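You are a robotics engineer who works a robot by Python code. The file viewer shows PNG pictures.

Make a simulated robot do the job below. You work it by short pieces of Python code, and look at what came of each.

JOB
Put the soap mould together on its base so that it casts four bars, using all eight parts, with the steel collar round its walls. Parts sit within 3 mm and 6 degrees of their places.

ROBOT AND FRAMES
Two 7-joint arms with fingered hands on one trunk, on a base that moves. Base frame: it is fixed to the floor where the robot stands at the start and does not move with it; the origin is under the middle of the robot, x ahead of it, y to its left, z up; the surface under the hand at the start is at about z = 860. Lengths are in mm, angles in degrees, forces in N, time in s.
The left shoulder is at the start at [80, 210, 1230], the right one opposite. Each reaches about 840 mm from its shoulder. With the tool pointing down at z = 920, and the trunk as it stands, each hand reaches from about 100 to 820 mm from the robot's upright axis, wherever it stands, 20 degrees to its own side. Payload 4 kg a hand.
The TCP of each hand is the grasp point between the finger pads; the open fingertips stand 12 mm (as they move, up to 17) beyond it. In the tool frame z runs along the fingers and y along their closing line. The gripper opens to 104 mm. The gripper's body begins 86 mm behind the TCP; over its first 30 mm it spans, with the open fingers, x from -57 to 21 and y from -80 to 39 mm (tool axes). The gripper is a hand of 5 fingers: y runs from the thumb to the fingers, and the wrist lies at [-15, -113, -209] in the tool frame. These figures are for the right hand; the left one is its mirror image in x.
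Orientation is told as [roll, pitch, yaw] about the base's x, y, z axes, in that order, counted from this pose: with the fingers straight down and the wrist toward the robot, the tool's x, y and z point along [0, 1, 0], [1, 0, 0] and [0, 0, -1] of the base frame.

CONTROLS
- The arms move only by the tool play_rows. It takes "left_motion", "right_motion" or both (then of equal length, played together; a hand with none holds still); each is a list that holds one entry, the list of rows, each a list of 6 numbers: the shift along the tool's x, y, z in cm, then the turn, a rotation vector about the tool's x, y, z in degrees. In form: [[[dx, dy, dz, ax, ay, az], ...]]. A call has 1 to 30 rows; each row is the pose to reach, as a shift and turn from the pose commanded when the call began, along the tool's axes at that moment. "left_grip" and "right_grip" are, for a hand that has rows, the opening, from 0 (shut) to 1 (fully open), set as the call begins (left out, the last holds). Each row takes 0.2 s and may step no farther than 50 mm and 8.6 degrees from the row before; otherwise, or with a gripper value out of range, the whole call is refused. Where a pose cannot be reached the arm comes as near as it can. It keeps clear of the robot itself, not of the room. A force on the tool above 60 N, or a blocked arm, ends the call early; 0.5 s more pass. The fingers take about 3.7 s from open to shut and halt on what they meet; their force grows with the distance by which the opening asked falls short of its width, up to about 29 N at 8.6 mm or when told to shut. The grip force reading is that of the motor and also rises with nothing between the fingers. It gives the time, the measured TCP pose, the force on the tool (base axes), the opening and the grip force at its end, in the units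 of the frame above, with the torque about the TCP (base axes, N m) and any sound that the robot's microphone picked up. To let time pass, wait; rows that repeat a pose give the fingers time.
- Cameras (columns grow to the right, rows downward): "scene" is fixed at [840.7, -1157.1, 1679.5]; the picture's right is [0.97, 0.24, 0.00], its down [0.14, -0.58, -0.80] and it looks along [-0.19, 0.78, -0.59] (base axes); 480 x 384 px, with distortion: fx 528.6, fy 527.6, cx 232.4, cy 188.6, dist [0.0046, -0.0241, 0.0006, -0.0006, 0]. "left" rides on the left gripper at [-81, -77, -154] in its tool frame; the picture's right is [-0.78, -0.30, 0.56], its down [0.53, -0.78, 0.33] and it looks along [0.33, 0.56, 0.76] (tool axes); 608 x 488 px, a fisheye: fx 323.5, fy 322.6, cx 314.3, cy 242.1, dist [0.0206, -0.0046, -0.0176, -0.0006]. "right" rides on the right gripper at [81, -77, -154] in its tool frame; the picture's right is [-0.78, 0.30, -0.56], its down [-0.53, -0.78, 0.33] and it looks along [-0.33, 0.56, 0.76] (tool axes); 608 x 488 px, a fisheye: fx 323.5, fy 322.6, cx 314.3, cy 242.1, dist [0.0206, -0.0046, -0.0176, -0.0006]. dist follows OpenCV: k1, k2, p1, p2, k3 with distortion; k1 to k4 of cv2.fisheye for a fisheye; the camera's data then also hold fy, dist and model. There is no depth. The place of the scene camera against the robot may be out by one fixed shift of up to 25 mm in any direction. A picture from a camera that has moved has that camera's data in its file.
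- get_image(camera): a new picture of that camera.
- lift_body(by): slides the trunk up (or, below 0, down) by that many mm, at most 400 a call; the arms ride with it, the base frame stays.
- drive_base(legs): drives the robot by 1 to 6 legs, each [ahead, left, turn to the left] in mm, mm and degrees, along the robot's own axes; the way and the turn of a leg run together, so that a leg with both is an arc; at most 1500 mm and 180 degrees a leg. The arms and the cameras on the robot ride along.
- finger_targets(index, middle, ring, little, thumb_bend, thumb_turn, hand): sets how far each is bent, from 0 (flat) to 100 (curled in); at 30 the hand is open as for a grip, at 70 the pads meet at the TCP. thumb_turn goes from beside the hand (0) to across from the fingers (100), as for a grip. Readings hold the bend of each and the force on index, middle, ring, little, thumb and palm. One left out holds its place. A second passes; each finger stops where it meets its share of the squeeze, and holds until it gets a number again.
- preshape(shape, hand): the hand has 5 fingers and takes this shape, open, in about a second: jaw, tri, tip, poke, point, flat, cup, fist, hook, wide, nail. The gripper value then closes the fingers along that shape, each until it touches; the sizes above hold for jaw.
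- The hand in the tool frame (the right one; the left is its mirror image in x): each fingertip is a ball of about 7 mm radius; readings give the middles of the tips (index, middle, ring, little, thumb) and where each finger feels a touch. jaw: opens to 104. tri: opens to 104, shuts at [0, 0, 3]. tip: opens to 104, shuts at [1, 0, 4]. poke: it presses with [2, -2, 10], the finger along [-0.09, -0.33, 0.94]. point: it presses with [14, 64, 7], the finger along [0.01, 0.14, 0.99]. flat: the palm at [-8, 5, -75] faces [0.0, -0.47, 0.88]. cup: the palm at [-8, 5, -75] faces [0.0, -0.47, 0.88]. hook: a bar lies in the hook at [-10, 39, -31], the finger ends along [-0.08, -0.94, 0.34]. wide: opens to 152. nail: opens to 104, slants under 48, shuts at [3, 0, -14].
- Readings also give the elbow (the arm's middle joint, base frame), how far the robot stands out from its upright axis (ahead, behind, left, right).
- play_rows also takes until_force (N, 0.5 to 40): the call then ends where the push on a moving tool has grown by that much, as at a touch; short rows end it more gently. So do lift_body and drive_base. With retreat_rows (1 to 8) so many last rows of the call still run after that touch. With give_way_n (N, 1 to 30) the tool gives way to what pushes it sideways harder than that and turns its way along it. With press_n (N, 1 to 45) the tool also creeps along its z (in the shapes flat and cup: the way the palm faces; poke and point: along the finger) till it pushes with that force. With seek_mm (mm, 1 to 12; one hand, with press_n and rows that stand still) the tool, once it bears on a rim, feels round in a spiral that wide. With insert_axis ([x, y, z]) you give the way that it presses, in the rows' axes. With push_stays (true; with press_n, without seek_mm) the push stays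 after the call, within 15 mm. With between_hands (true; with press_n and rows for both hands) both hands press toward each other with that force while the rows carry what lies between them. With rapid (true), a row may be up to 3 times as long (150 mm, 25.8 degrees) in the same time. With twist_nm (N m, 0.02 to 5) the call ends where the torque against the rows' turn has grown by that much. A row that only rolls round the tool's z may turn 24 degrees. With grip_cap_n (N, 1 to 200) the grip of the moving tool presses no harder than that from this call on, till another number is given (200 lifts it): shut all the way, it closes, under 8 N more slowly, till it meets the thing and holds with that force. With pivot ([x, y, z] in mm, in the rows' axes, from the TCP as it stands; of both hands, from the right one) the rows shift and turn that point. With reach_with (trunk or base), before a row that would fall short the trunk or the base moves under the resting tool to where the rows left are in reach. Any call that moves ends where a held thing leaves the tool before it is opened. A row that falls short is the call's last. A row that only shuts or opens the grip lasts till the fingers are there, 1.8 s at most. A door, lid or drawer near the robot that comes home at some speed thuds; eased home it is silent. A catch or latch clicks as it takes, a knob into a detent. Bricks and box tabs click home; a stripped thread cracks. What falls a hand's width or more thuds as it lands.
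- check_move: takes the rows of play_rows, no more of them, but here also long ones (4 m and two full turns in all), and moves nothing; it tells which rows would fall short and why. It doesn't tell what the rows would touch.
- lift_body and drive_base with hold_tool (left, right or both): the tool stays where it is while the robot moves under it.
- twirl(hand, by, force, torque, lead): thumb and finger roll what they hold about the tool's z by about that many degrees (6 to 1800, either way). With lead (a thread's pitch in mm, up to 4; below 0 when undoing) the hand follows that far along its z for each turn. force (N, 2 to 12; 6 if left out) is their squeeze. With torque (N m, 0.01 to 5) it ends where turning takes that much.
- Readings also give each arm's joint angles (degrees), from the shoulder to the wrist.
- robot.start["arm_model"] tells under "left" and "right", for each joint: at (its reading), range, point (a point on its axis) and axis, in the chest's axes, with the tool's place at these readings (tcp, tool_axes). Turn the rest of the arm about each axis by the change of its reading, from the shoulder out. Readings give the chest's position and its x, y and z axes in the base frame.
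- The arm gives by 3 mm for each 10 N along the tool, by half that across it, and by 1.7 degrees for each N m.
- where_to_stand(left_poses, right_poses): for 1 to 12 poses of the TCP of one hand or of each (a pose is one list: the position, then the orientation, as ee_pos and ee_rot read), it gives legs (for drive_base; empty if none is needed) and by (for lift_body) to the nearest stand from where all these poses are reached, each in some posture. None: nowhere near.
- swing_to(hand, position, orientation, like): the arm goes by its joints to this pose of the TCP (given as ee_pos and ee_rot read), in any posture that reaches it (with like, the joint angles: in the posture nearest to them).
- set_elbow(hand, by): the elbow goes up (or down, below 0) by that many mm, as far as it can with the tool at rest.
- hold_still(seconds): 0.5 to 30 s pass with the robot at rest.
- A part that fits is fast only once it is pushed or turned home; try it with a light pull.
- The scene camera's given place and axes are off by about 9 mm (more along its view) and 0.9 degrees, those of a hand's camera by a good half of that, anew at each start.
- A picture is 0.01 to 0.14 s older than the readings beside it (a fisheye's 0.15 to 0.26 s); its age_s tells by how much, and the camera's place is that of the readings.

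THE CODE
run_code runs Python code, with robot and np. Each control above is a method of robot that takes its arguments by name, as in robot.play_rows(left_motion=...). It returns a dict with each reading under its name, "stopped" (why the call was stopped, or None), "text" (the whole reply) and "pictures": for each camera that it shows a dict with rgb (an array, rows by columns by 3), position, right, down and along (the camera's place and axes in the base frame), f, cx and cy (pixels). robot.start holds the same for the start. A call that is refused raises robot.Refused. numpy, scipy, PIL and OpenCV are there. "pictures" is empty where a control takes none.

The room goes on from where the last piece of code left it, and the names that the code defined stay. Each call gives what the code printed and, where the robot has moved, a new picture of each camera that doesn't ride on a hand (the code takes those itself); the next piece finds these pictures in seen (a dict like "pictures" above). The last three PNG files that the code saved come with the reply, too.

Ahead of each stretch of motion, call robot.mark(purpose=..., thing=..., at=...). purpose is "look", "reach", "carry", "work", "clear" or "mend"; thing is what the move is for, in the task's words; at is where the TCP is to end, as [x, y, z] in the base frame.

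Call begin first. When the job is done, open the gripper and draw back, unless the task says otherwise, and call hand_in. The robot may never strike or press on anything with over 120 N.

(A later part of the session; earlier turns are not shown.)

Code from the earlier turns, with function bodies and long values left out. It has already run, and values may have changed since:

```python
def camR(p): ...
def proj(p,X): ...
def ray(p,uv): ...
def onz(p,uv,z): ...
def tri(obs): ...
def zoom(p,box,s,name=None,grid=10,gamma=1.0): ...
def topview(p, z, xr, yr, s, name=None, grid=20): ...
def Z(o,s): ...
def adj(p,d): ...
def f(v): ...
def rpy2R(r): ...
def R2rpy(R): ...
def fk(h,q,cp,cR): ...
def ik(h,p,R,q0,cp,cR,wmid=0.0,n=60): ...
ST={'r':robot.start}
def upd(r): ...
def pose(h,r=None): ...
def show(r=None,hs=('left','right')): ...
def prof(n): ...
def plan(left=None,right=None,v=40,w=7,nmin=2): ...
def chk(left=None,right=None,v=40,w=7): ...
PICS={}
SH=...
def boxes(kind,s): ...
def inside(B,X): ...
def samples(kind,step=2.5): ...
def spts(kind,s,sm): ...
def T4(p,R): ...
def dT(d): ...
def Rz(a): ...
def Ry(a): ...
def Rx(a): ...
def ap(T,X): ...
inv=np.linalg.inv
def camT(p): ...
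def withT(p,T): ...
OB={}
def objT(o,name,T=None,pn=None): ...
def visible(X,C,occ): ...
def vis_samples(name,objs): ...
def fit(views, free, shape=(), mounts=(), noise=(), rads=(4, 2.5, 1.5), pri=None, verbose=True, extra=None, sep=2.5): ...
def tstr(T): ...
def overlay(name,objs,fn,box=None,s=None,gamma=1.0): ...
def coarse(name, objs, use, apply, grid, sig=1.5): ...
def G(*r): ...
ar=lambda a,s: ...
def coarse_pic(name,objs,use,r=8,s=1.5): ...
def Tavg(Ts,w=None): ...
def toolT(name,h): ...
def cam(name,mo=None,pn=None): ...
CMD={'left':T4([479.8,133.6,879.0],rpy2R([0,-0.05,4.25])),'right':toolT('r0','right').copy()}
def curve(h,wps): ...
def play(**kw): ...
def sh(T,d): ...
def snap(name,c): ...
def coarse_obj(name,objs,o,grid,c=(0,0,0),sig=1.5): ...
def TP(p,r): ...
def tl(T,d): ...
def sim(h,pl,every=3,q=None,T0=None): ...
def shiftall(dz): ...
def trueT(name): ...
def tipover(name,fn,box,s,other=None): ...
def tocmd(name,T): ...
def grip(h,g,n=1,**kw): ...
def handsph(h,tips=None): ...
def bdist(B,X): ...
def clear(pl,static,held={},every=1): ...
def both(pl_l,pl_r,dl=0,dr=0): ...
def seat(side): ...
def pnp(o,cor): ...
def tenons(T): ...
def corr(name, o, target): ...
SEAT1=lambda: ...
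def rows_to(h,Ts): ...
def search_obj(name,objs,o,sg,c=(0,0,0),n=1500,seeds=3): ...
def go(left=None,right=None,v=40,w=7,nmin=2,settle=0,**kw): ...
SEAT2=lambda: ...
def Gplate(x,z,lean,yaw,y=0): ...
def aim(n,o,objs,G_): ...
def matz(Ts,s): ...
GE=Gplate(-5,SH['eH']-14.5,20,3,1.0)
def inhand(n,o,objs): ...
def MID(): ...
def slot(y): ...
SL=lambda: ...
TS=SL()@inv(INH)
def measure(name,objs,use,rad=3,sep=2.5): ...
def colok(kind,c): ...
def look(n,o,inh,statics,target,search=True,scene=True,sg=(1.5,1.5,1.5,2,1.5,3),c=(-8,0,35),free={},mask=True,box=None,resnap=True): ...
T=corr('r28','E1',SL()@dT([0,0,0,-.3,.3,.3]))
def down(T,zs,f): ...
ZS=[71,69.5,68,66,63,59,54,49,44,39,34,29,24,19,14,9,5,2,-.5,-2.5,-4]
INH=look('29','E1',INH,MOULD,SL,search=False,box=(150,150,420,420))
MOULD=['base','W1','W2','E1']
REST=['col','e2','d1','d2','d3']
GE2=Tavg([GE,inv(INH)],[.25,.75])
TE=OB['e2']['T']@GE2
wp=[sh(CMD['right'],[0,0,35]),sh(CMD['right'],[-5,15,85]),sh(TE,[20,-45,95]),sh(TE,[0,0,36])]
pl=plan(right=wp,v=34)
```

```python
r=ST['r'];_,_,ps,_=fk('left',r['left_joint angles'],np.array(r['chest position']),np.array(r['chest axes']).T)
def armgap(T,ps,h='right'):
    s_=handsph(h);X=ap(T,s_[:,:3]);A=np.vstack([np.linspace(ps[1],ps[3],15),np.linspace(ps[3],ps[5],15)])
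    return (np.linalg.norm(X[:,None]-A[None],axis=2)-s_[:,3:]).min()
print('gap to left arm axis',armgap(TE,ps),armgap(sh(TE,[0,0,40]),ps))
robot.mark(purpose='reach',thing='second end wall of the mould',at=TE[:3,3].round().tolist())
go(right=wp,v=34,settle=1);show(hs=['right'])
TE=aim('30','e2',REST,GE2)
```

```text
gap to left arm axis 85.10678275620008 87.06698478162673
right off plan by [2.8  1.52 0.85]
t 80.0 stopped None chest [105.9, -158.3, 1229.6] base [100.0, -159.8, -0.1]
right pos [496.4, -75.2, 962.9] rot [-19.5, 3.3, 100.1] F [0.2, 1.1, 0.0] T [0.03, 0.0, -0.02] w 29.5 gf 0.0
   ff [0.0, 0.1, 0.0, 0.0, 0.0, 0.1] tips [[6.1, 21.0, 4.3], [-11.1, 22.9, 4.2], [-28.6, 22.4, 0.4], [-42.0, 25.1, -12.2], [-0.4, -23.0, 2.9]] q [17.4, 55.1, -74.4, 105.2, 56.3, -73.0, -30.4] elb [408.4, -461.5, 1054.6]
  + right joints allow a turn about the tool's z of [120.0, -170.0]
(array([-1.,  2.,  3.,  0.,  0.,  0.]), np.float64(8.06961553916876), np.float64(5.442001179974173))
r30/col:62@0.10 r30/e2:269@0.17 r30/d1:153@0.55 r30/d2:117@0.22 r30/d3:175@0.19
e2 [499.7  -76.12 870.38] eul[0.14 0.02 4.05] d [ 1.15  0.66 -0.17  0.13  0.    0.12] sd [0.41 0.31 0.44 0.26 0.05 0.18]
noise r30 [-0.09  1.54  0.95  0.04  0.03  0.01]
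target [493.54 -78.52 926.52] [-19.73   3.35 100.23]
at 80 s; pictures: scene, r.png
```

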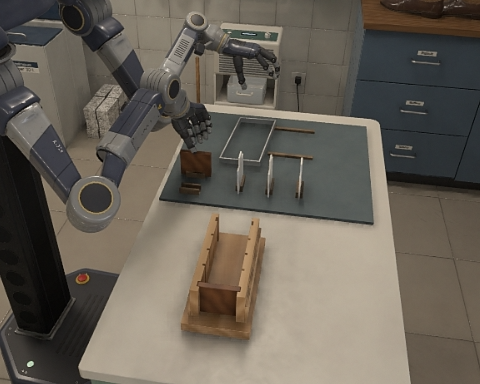

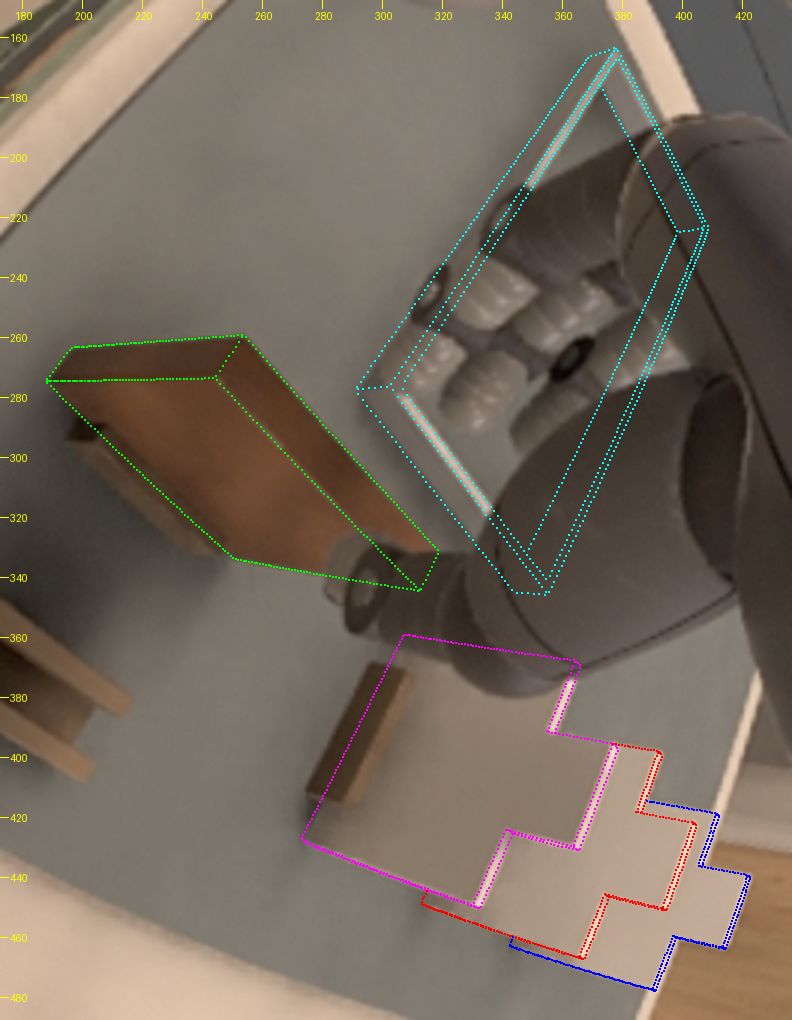

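```python
def prof(n):
    a=min(3.0,n/2.5);b=min(6.,n/2.2);t=np.arange(n)+.5
    v=np.sin(np.pi/2*np.clip(t/a,0,1))*np.sin(np.pi/2*np.clip((n-t)/b,0,1))**1.5;s=np.cumsum(v);return s/s[-1]
TE=sh(TE,[0,1.3,0])
go(right=[sh(TE,[0,0,20]),TE],v=20);show(hs=['right'])
assert max(ST['r']['right_finger forces'])<2
grip('right',0,grip_cap_n=18);show(hs=['right'])
INH=inhand('31','e2',REST);print(tstr(inv(GE2)@inv(INH)))
assert ST['r']['right_finger_force']>15 and 3<ST['r']['right_gripper_width']<10
SL=lambda:slot(SH['ge'])
TS=SL()@T4(inv(INH)[:3,3],Rz(1.3)@GE2[:3,:3]);print(TS[:3,3],R2rpy(TS[:3,:3]))
wp=[sh(CMD['right'],[0,0,45]),sh(CMD['right'],[0,-25,145]),sh(TS,[-15,15,135]),sh(TS,[0,0,82])]
pl=plan(right=wp,v=30);clear(pl,MOULD+REST[2:],{'right':'held'});print(robot.check_move(**pl)['text'])
```

```text
right off plan by [ 1.16  0.92 -0.62]
t 80.9 stopped None chest [105.8, -158.3, 1229.6] base [100.0, -159.8, -0.1]
right pos [494.7, -76.3, 925.9] rot [-19.9, 3.3, 100.1] F [0.3, 0.2, 0.4] T [0.03, 0.02, -0.05] w 29.5 gf 0.0
   ff [0.0, 0.1, 0.0, 0.0, 0.0, 0.1] tips [[6.1, 21.0, 4.3], [-11.1, 22.9, 4.2], [-28.6, 22.4, 0.4], [-42.0, 25.1, -12.2], [-0.4, -23.0, 2.9]] q [20.0, 50.1, -78.8, 103.9, 51.9, -69.0, -33.3] elb [391.5, -461.8, 1033.5]
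  + right joints allow a turn about the tool's z of [100.0, -90.0]
right off plan by [ 0.47  1.09 -0.16]
t 82.8 stopped None chest [105.7, -158.2, 1229.6] base [100.0, -159.8, -0.1]
right pos [494.3, -75.9, 926.2] rot [-19.9, 3.3, 100.2] F [0.3, 0.6, 0.7] T [-0.02, 0.01, 0.05] w 2.8 gf 18.5
   ff [10.1, 4.4, 3.2, 0.1, 17.4, 0.0] tips [[3.7, 9.1, 4.2], [-11.2, 6.9, 4.0], [-27.5, 3.8, 1.6], [-43.5, 3.3, -11.9], [1.3, -12.8, 3.5]] q [19.9, 50.1, -78.8, 103.9, 52.0, -69.0, -33.3] elb [391.9, -464.8, 1035.6]
  + left_mean force [0.1, 0.16, 0.01]
  + right_mean force [-0.03, 0.19, 0.41]
  + right_touch [[5.3, 4.7, 5.0], [-9.6, 2.6, 4.3], [-27.0, -0.1, 1.2], None, [0.9, -8.0, 3.3]]
  + right joints allow a turn about the tool's z of [100.0, -90.0]
r31/col:4@0.13 r31/e2:202@0.26 r31/d1:56@0.23 r31/d2:107@0.27 r31/d3:140@0.21
e2 [499.71 -76.92 870.51] eul[-0.73  2.97  3.99] d [-0.05 -0.79  0.13 -0.87  2.95 -0.08] sd [0.59 0.39 0.61 0.37 0.35 0.26]
noise r31 [-0.88 -0.01  1.08 -0.03 -0.03  0.05]
[ 1.93  0.39 -0.06] eul[-0.51 -3.29  0.34]
Traceback (most recent call last):
  File "code58", line 10, in <module>
    assert ST['r']['right_finger_force']>15 and 3<ST['r']['right_gripper_width']<10
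           ^^^^^^^^^^^^^^^^^^^^^^^^^^^^^^^^^^^^^^^^^^^^^^^^^^^^^^^^^^^^^^^^^^^^^^^^
AssertionError
at 83 s; pictures: scene, r.png
```

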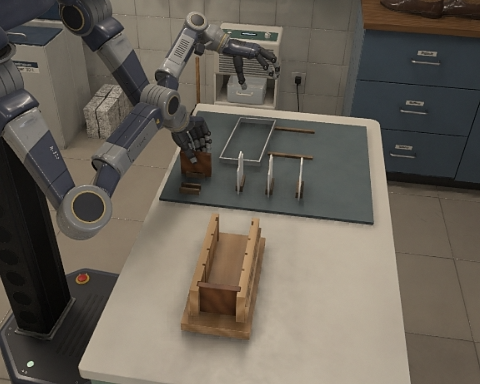

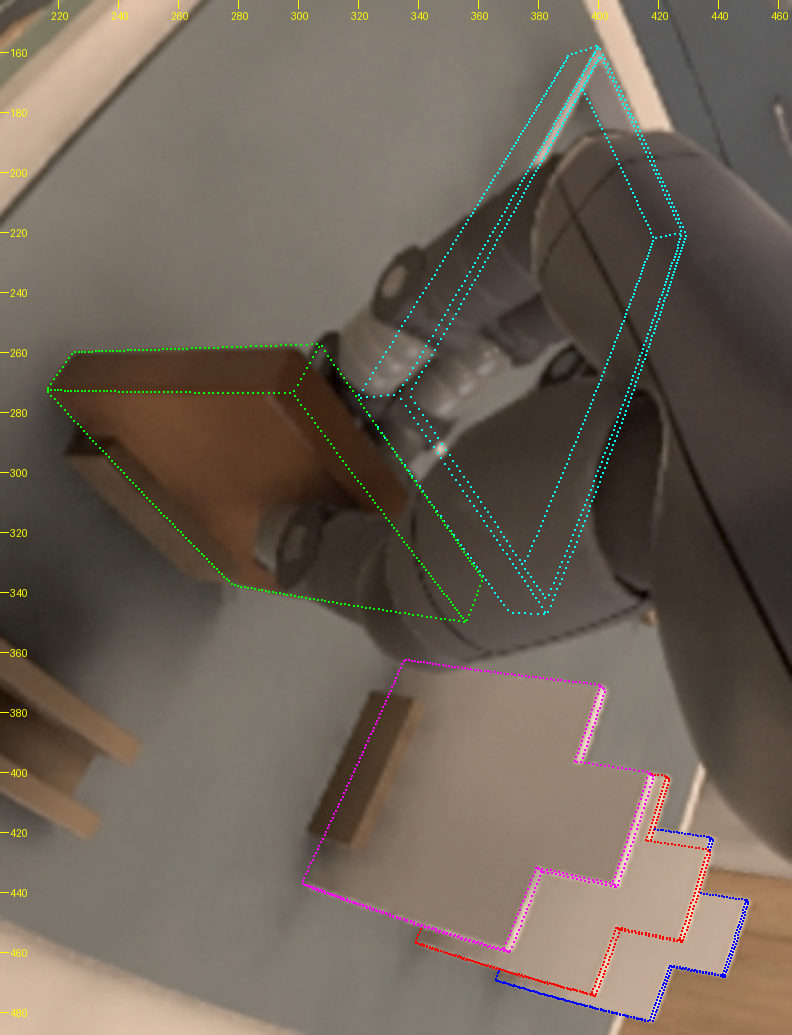

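```python
im=PICS['r31']['rgb'].astype(float)
for u,v in[(260,265),(260,295),(305,275),(322,298),(325,260),(340,235),(360,320),(312,262)]:c=im[v-1:v+2,u-1:u+2].mean((0,1));print((u,v),c,round((c[0]-c[2])/c.sum(),2))
def colok(kind,c):
    s=c.sum(-1)+1;wd=(c[...,0]-c[...,2])/s
    if kind in('wall','base'):return (wd>0.16)&(s>120)
    if kind=='end':return (wd>0.23)
    if kind=='div':return (s>200)&(wd<0.17)
    return s>300
INH=T4([0,-1,0],np.eye(3))@inv(GE2);OB['held']['T']=INH
SL=lambda:slot(SH['ge'])
TS=SL()@T4(inv(INH)[:3,3],Rz(1.3)@GE2[:3,:3]);print(TS[:3,3],R2rpy(TS[:3,:3]))
wp=[sh(CMD['right'],[0,0,45]),sh(CMD['right'],[0,-25,145]),sh(TS,[-15,15,135]),sh(TS,[0,0,82])]
pl=plan(right=wp,v=30);clear(pl,MOULD+REST[2:],{'right':'held'},2);c=robot.check_move(**pl)['text'];print(c)
assert c.startswith('every row')
robot.mark(purpose='carry',thing='second end wall to the wide grooves at the left end',at=TS[:3,3].round().tolist())
go(right=wp,v=30,settle=2);show(hs=['right'])
OB['E2']=dict(kind='end',T=SL())
INH=look('32','E2',INH,MOULD,SL,sg=(1,1,1,2,2,2),c=(0,0,55),box=(130,180,400,420))
```

```text
(260, 265) [50.22 29.11 17.11] 0.34
(260, 295) [67.56 37.   21.33] 0.37
(305, 275) [34.11 15.89  6.44] 0.49
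(322, 298) [32.22 16.67  8.11] 0.42
(325, 260) [77.11 65.   55.33] 0.11
(340, 235) [31.11 24.22 18.44] 0.17
(360, 320) [42.33 34.22 27.11] 0.15
(312, 262) [21.11 16.33 11.  ] 0.21
[ 652.05 -328.48  938.26] [-19.63   3.33 101.45]
0: L[ 600.  250. 1000.] R[494. -77. 934.] hands 199 | left-held 265 | right-d1 78 | held-d1 76
2: L[ 600.  250. 1000.] R[494. -81. 983.] hands 193 | left-held 246 | right-d1 89 | held-d1 76
4: L[ 600.  250. 1000.] R[ 497.  -97. 1039.] hands 202 | left-held 246 | right-d1 117 | held-d1 77
6: L[ 600.  250. 1000.] R[ 522. -142. 1065.] hands 249 | left-held 289 | right-d1 124 | held-d1 74
8: L[ 600.  250. 1000.] R[ 554. -191. 1072.] hands 304 | left-d1 293 | right-d1 133 | held-d1 94
10: L[ 600.  250. 1000.] R[ 587. -240. 1071.] hands 359 | left-d1 293 | right-W2 124 | held-W2 94
12: L[ 600.  250. 1000.] R[ 620. -287. 1061.] hands 413 | left-d1 293 | right-W2 98 | held-W2 57
14: L[ 600.  250. 1000.] R[ 644. -319. 1039.] hands 451 | left-d1 293 | right-W2 74 | held-W2 30
16: L[ 600.  250. 1000.] R[ 652. -328. 1022.] hands 463 | left-d1 293 | right-W2 60 | held-W2 13
every row is in reach
right fingertips at the last pose, as now bent (base frame): [[648.0, -321.0, 1014.0], [662.0, -320.0, 1019.0], [677.0, -320.0, 1028.0], [687.0, -318.0, 1045.0], [655.0, -342.0, 1017.0]]
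right off plan by [ 0.25 -1.02 -0.06]
t 87.5 stopped None chest [106.4, -158.2, 1229.0] base [100.0, -159.8, -0.1]
right pos [652.3, -329.5, 1020.2] rot [-19.7, 3.4, 101.3] F [-0.2, -0.5, -1.5] T [0.01, 0.0, 0.01] w 2.0 gf 18.4
   ff [11.6, 3.7, 2.3, 0.1, 17.6, 0.0] tips [[3.7, 9.1, 4.2], [-11.2, 6.9, 4.0], [-27.9, 4.6, -0.5], [-43.5, 3.3, -11.9], [1.3, -12.8, 3.5]] q [41.0, 64.2, -54.1, 79.5, 84.3, -90.9, -79.6] elb [371.5, -552.3, 1085.7]
  + left_mean force [-0.06, -0.18, 0.16]
  + right_mean force [-0.26, -0.13, -0.58]
  + right_touch [[5.3, 5.7, 4.4], [-9.7, 2.6, 4.3], [-27.2, -1.7, 0.6], None, [0.3, -8.6, 2.9]]
  + right joints allow a turn about the tool's z of [300.0, -120.0]
r32/base:126@0.12 r32/W1:281@0.10 r32/W2:292@0.13 r32/E1:19@0.24 r32/E2:215@0.22 s32/E2:129@0.17 s32/base:132@0.21 s32/W1:66@0.08 s32/W2:117@0.08 s32/E1:145@0.22
E2 [ 657.06 -331.9   964.07] eul[ 1.63 -0.08  2.39] d [-1.52  0.08  0.28  0.23  1.77  0.67] sd [0.32 0.23 0.48 0.21 0.27 0.18]
noise r32 [ 1.16 -1.96  0.99 -0.01 -0.02  0.14]
slip [ 0.05 -0.03  0.46] eul[ 1.46 -0.06 -2.67]
vs seat [-0.36 -2.22 81.26] eul[ 1.53 -0.12 -1.57]
at 88 s; pictures: scene, r.png, s.png
```

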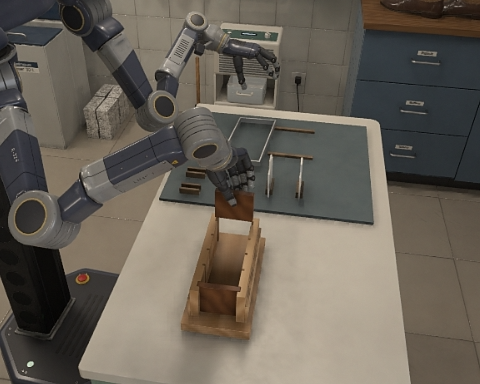

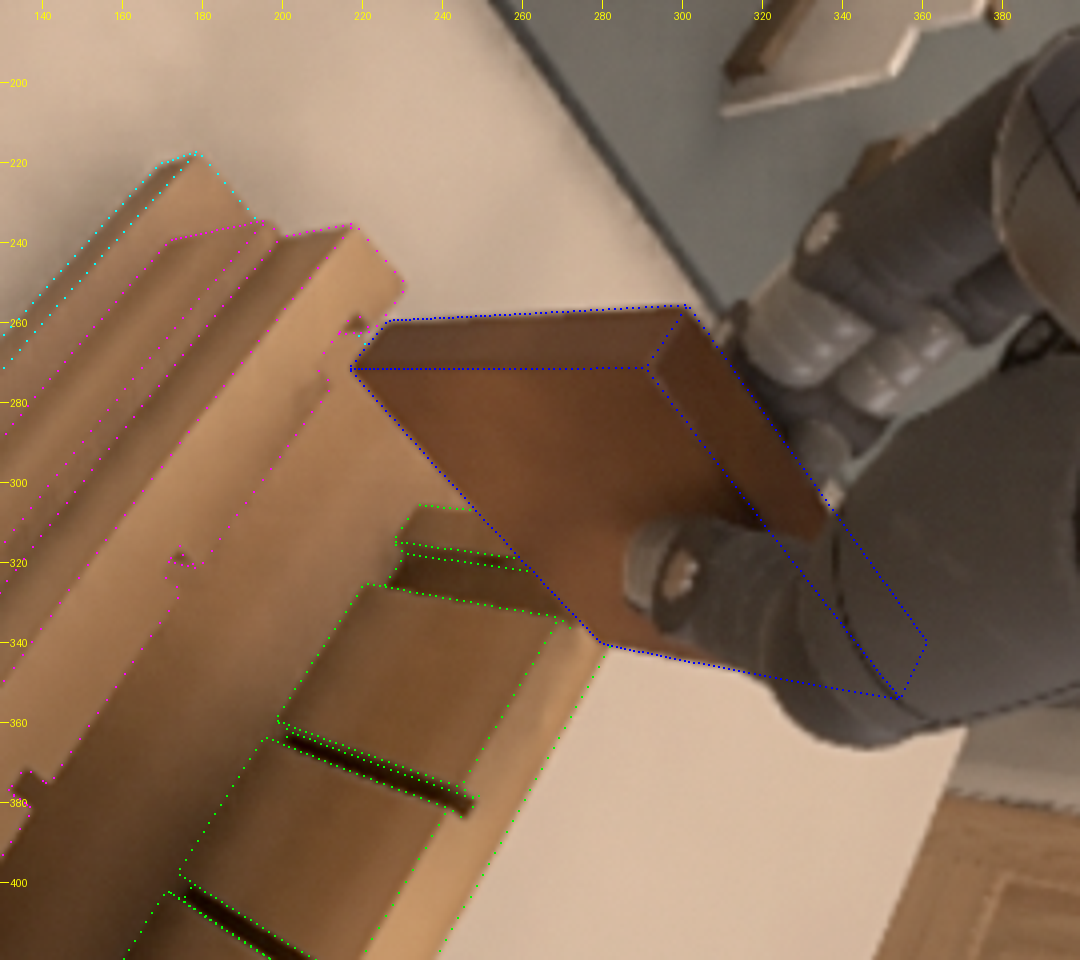

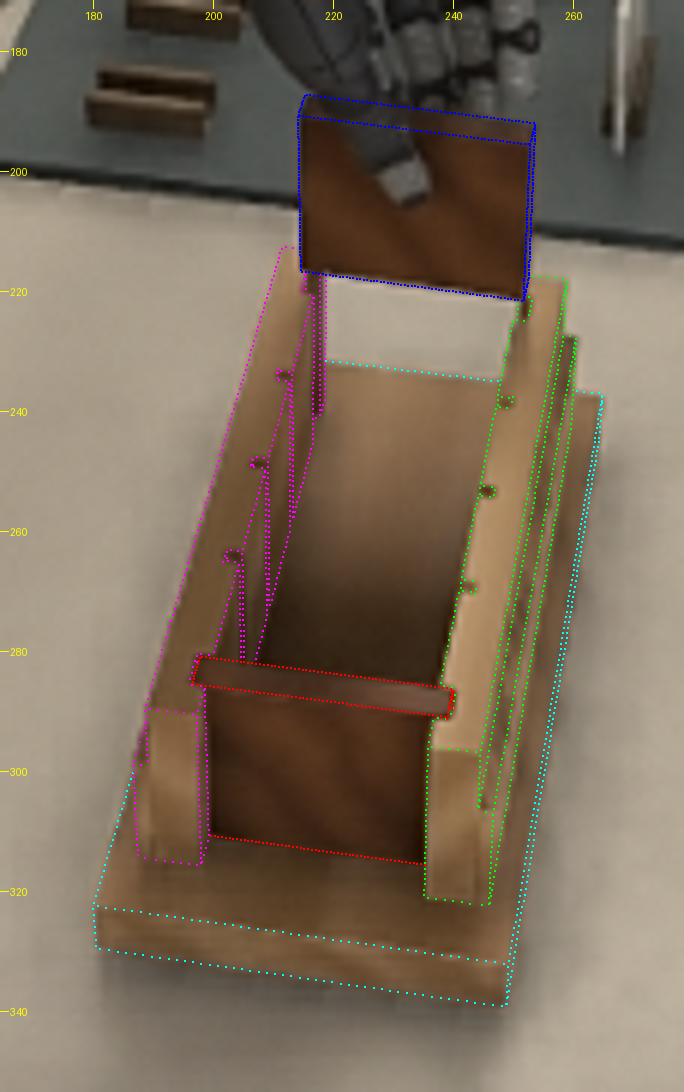

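```python
T=corr('r32','E2',SL()@dT([0,-1.4,72.8,.3,0,-.3]))
go(right=[T],v=5,w=1.5,settle=2);show(hs=['right'])
INH=look('33','E2',INH,MOULD,SL,search=False,box=(150,200,400,400))
```

```text
right off plan by [-1.   -1.96 -0.07]
t 88.5 stopped None chest [106.4, -158.3, 1229.0] base [100.0, -159.8, -0.1]
right pos [651.4, -328.7, 1011.7] rot [-19.7, 4.2, 102.4] F [0.6, -0.5, 0.1] T [-0.01, -0.01, 0.04] w 2.1 gf 17.5
   ff [12.1, 3.7, 2.8, 0.0, 18.6, 0.1] tips [[3.0, 8.8, 4.5], [-11.2, 6.9, 4.0], [-27.9, 4.6, -0.5], [-43.5, 3.3, -11.9], [-0.2, -12.3, 2.8]] q [40.7, 63.7, -54.9, 79.4, 83.5, -90.7, -80.7] elb [373.8, -552.5, 1085.6]
  + left_mean force [0.25, 0.08, -0.24]
  + right_mean force [0.11, 0.33, -0.91]
  + right_touch [[3.9, 4.5, 5.1], [-10.3, 2.6, 4.8], [-27.3, -0.9, -1.2], None, [-0.5, -8.0, 2.9]]
  + right joints allow a turn about the tool's z of [300.0, -120.0]
r33/base:130@0.15 r33/W1:306@0.09 r33/W2:320@0.16 r33/E1:22@0.11 r33/E2:229@0.30 s33/E2:133@0.14 s33/base:132@0.23 s33/W1:66@0.09 s33/W2:117@0.08 s33/E1:145@0.19
E2 [ 659.31 -329.1   956.64] eul[ 1.89 -1.01  0.86] d [ 2.43  1.31  0.62  1.16 -0.91 -2.58] sd [0.34 0.23 0.48 0.21 0.27 0.18]
noise r33 [ 0.58 -0.77  0.91 -0.   -0.03  0.21]
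slip [2.44 1.31 0.6 ] eul[ 1.18 -0.89 -2.58]
vs seat [ 2.08  0.4  73.82] eul[ 1.79 -1.06 -3.11]
at 89 s; pictures: scene, r.png, s.png
```

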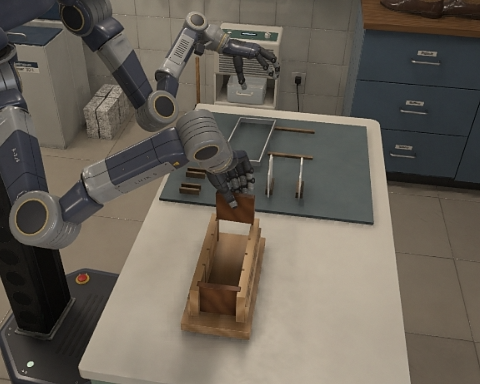

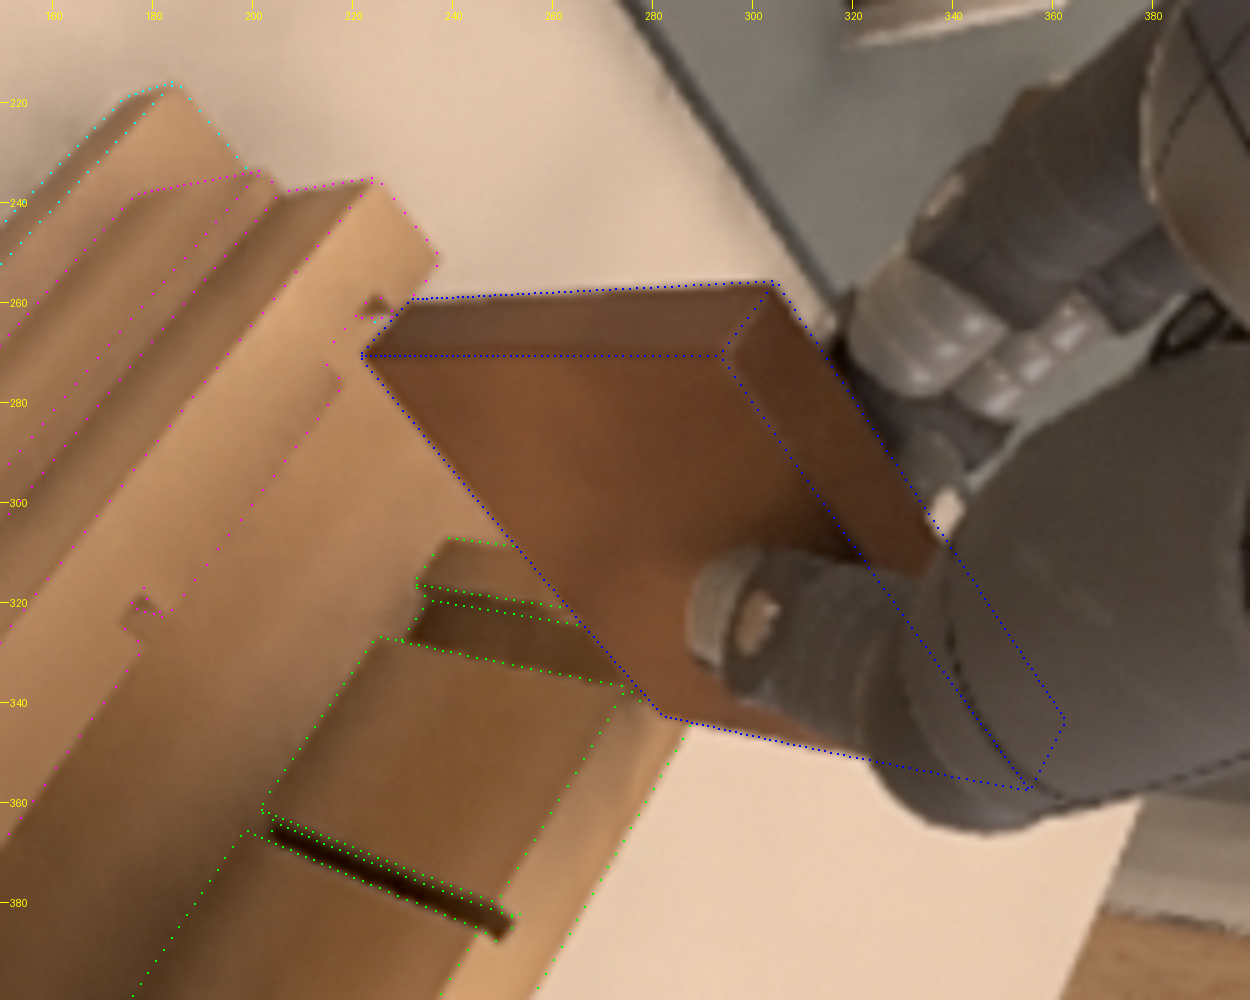

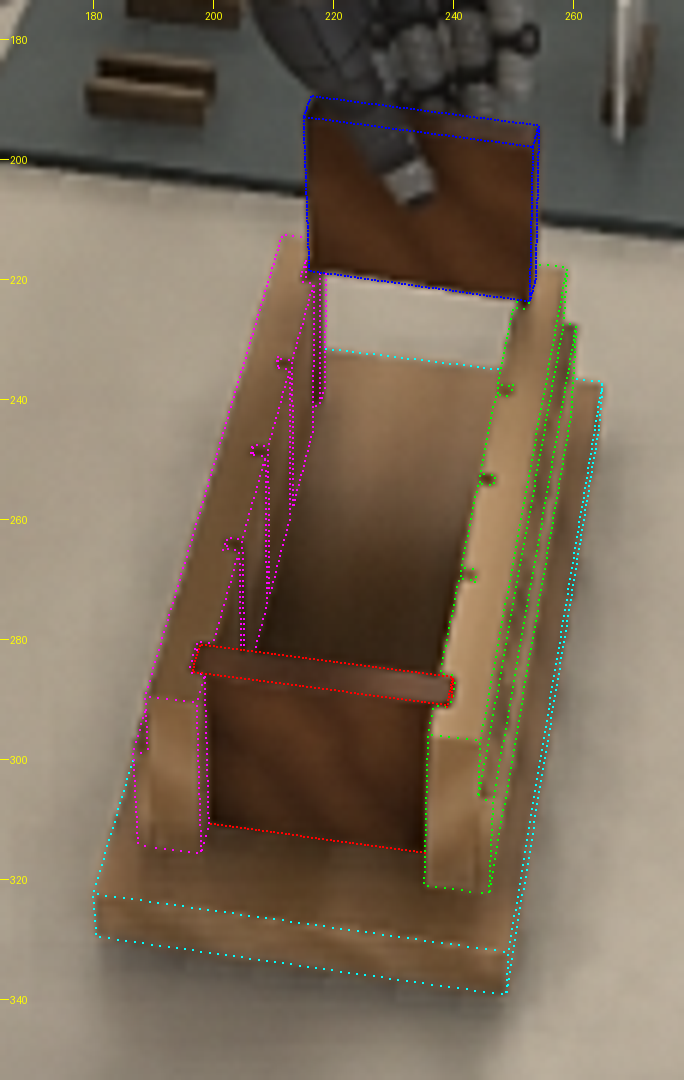

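```python
grip('right',0,3,grip_cap_n=10);show(hs=['right'])
INH=look('34','E2',INH,MOULD,SL,sg=(1,1,1,1.5,1,2),c=(0,0,55),box=(150,200,400,400))
```

```text
right off plan by [-0.75 -1.68  0.14]
t 89.6 stopped None chest [106.4, -158.2, 1229.0] base [100.0, -159.8, -0.1]
right pos [651.5, -328.7, 1011.9] rot [-19.7, 4.2, 102.4] F [0.0, 0.6, 0.0] T [-0.02, -0.01, 0.0] w 2.6 gf 10.2
   ff [7.4, 1.2, 2.6, 0.1, 11.1, 0.1] tips [[6.1, 7.7, 3.4], [-11.2, 6.9, 4.0], [-28.0, 5.0, 0.4], [-43.5, 3.3, -11.9], [0.2, -15.2, 3.8]] q [40.7, 63.7, -54.9, 79.4, 83.5, -90.7, -80.7] elb [373.8, -552.5, 1085.6]
  + left_mean force [0.01, 0.2, -0.01]
  + right_mean force [-0.2, -0.25, -0.28]
  + right_touch [[7.4, 2.8, 4.1], [-11.2, 2.2, 4.2], [-26.7, -0.5, 1.3], None, [-0.5, -10.1, 2.8]]
  + right joints allow a turn about the tool's z of [300.0, -120.0]
r34/base:129@0.13 r34/W1:297@0.10 r34/W2:316@0.15 r34/E1:22@0.19 r34/E2:196@0.15 s34/E2:169@0.15 s34/base:131@0.22 s34/W1:68@0.09 s34/W2:115@0.08 s34/E1:145@0.20
E2 [ 655.   -332.51  956.38] eul[0.33 2.64 9.02] d [-1.2   0.31 -0.69 -0.4   1.92  0.84] sd [0.32 0.2  0.43 0.2  0.29 0.22]
noise r34 [ 0.51 -0.92  0.74  0.01 -0.05  0.22]
slip [-4.48 -3.21 -0.4 ] eul[-1.41  3.95  8.22]
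vs seat [-2.46 -2.71 73.56] eul[0.22 2.61 5.06]
at 90 s; pictures: scene, r.png, s.png
```

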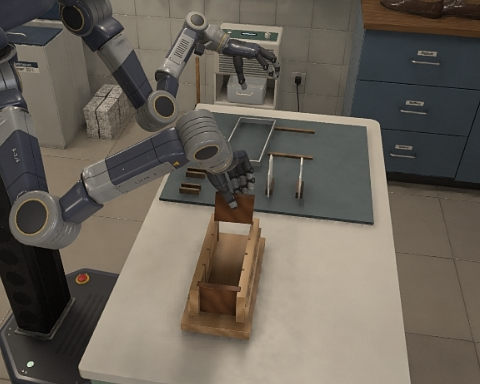

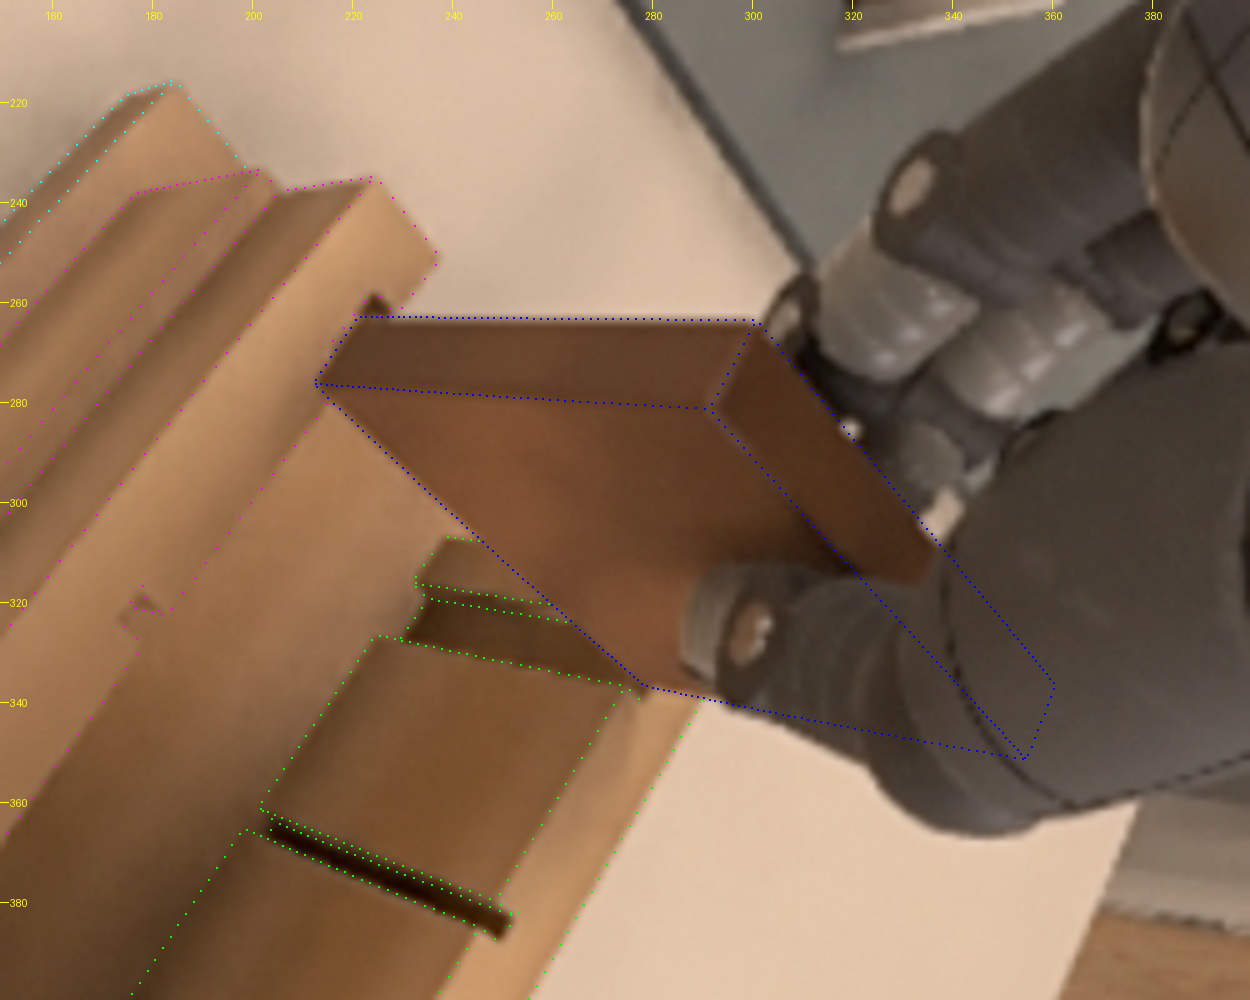

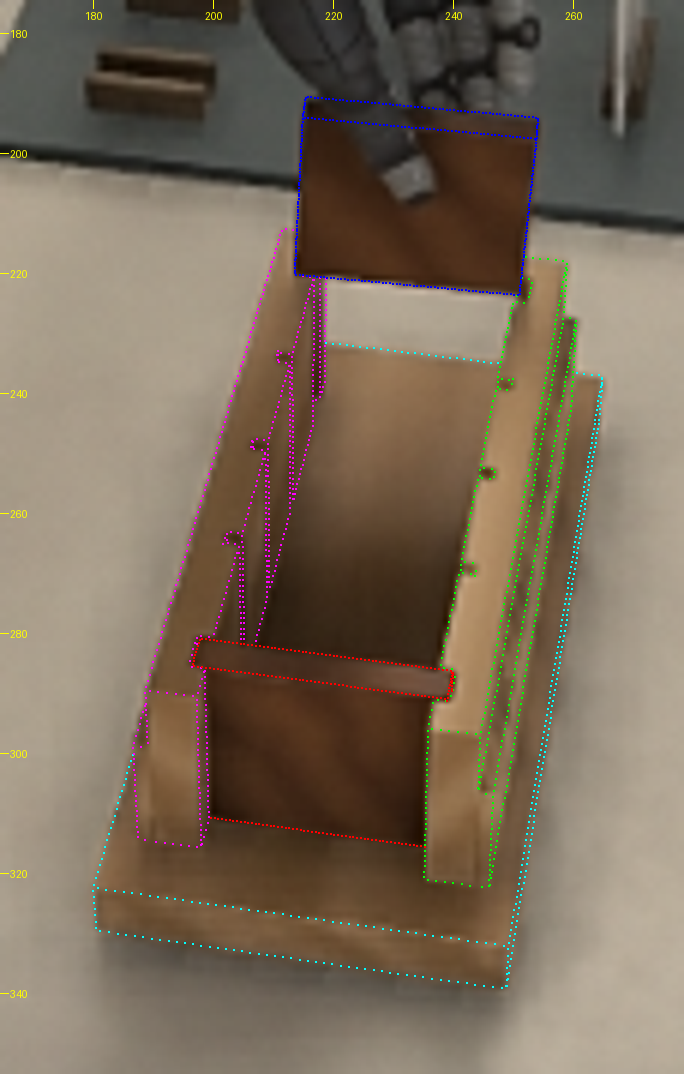

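```python
T=corr('r34','E2',SL()@dT([0,-.2,72.8,0,0,0]))
go(right=[T],v=3,w=2.5,settle=2);show(hs=['right'])
INH=look('35','E2',INH,MOULD,SL,sg=(.7,.7,.5,1,1,1.5),c=(0,0,55),box=(150,200,400,400))
```

```text
right off plan by [ 0.36 -0.37 -0.9 ]
t 90.9 stopped None chest [106.4, -158.2, 1229.0] base [100.0, -159.8, -0.1]
right pos [652.6, -324.6, 1009.9] rot [-21.9, 4.8, 97.3] F [0.2, 0.3, -1.2] T [-0.01, 0.03, -0.02] w 1.5 gf 10.0
   ff [7.9, 0.9, 2.3, 0.0, 11.3, 0.0] tips [[7.2, 7.4, 4.8], [-10.6, 7.9, 4.1], [-27.1, 5.5, 1.5], [-43.5, 3.3, -11.9], [0.6, -15.4, 4.0]] q [42.1, 61.6, -55.6, 84.2, 79.3, -87.4, -75.4] elb [365.6, -549.8, 1078.4]
  + left_mean force [0.34, 0.14, -0.27]
  + right_mean force [-0.35, 0.21, -0.8]
  + right_touch [[6.6, 2.8, 5.0], [-11.0, 2.2, 5.4], [-27.1, 0.9, 0.8], None, [0.5, -9.2, 3.7]]
  + right joints allow a turn about the tool's z of [300.0, -130.0]
r35/base:141@0.15 r35/W1:247@0.09 r35/W2:331@0.15 r35/E1:22@0.25 r35/E2:203@0.28 s35/E2:130@0.19 s35/base:130@0.22 s35/W1:70@0.08 s35/W2:117@0.08 s35/E1:144@0.18
E2 [ 657.49 -328.36  953.49] eul[-0.56 -0.4   2.57] d [ 1.01  1.01 -2.33 -0.39  0.03  0.14] sd [0.36 0.23 0.48 0.21 0.3  0.2 ]
noise r35 [ 1.35 -0.15  0.06 -0.03  0.15  0.12]
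slip [ 1.33  0.26 -1.41] eul[-0.42 -0.94 -1.55]
vs seat [ 0.32  1.26 70.67] eul[-0.66 -0.45 -1.39]
at 91 s; pictures: scene, r.png, s.png
```

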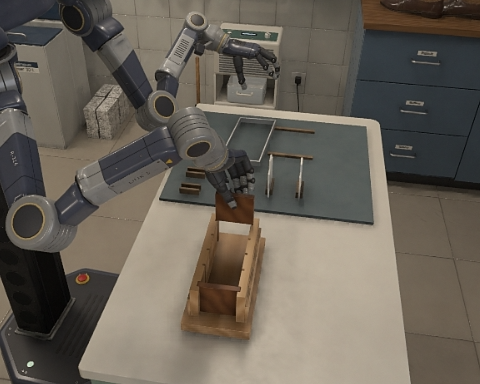

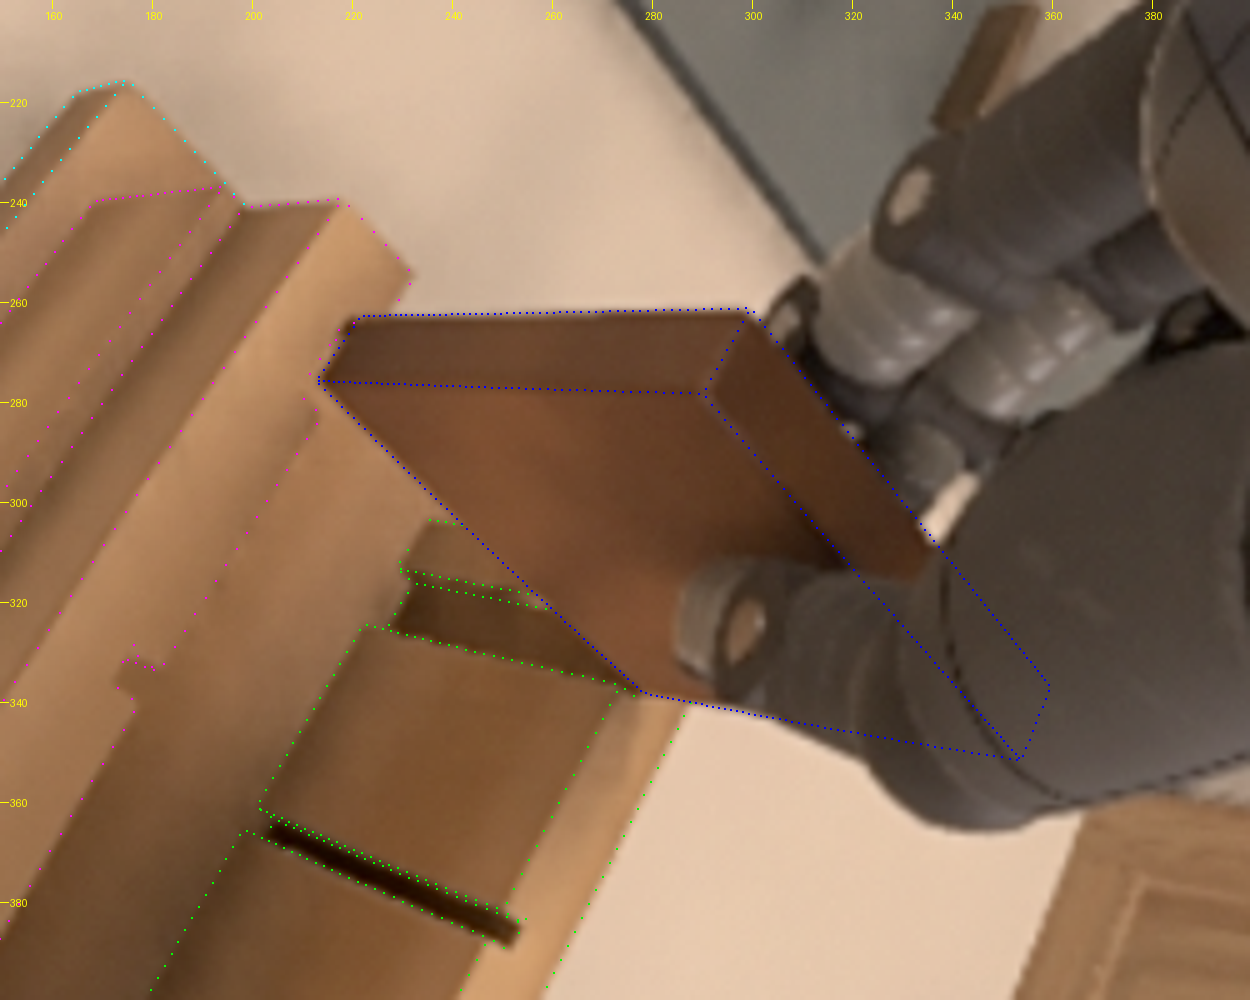

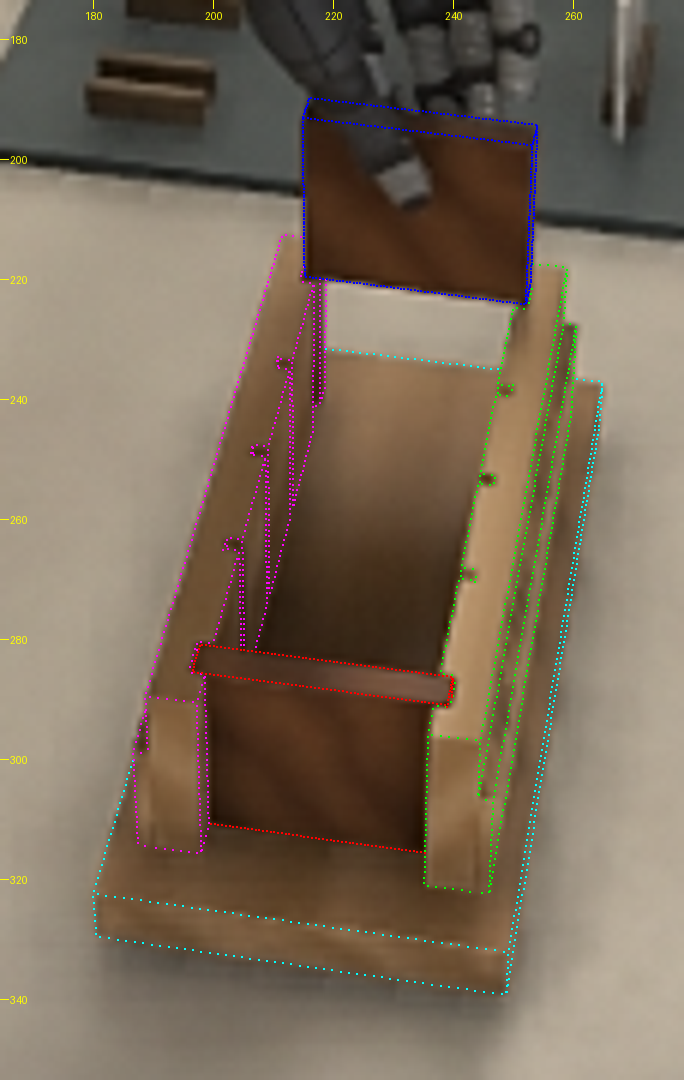

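```python
T=corr('r35','E2',SL()@dT([0,0.2,0,-.3,-.2,-.2]))
robot.mark(purpose='work',thing='second end wall down its grooves',at=T[:3,3].round().tolist())
down(T,ZS,4);show(hs=['right'])
INH=look('36','E2',INH,MOULD,SL,search=False,box=(150,150,420,420))
```

```text
right reset; off plan by [0.69 0.45 3.24]
STOPPED stopped in row 21 (right hand): the force on the tool changed by as much as was asked; the commanded pose now lies on the row's line, as far along as the tool got
t 95.8 stopped stopped in row 21 (right hand): the force on the tool changed by as much as was asked; the commanded pose now lies on the row's line, as far along as the tool got chest [105.8, -158.1, 1229.9] base [100.0, -159.8, -0.1]
right pos [653.2, -325.3, 939.3] rot [-21.6, 4.5, 98.6] F [0.0, 1.3, 0.6] T [-0.03, 0.03, 0.01] w 1.5 gf 10.2
   ff [8.6, 0.8, 2.6, 0.0, 10.9, 0.0] tips [[6.0, 7.3, 4.4], [-10.9, 7.7, 4.7], [-27.9, 4.8, 0.3], [-43.5, 3.3, -11.9], [0.6, -15.4, 4.0]] q [43.9, 53.8, -60.0, 80.9, 75.6, -81.9, -84.0] elb [343.9, -543.0, 1044.2]
  + right_touch [[5.7, 3.3, 4.4], [-11.0, 1.9, 4.3], [-27.5, -1.6, 1.1], None, [0.5, -8.8, 4.2]]
  + right joints allow a turn about the tool's z of [300.0, -130.0]
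  + stopped in row 21 (right hand) the force on the tool changed by as much as was asked; the commanded pose now lies on the row's line, as far along as the tool got
r36/base:129@0.08 r36/W1:155@0.09 r36/W2:242@0.31 r36/E2:40@0.24 s36/E2:35@0.21 s36/base:111@0.24 s36/W1:55@0.14 s36/W2:138@0.07 s36/E1:134@0.22
E2 [ 659.15 -329.85  881.67] eul[-0.7   0.34  3.09] d [ 0.23 -0.48  0.04 -0.44  0.53 -0.85] sd [2.63 2.19 1.93 1.86 1.63 1.5 ]
noise r36 [ 0.9  -0.74  0.99 -0.    0.06  0.04]
slip [ 0.22 -0.49  0.04] eul[-0.44  0.53 -0.84]
vs seat [ 1.92 -0.47 -1.15] eul[-0.8   0.29 -0.87]
at 96 s; pictures: scene, r.png, s.png
```

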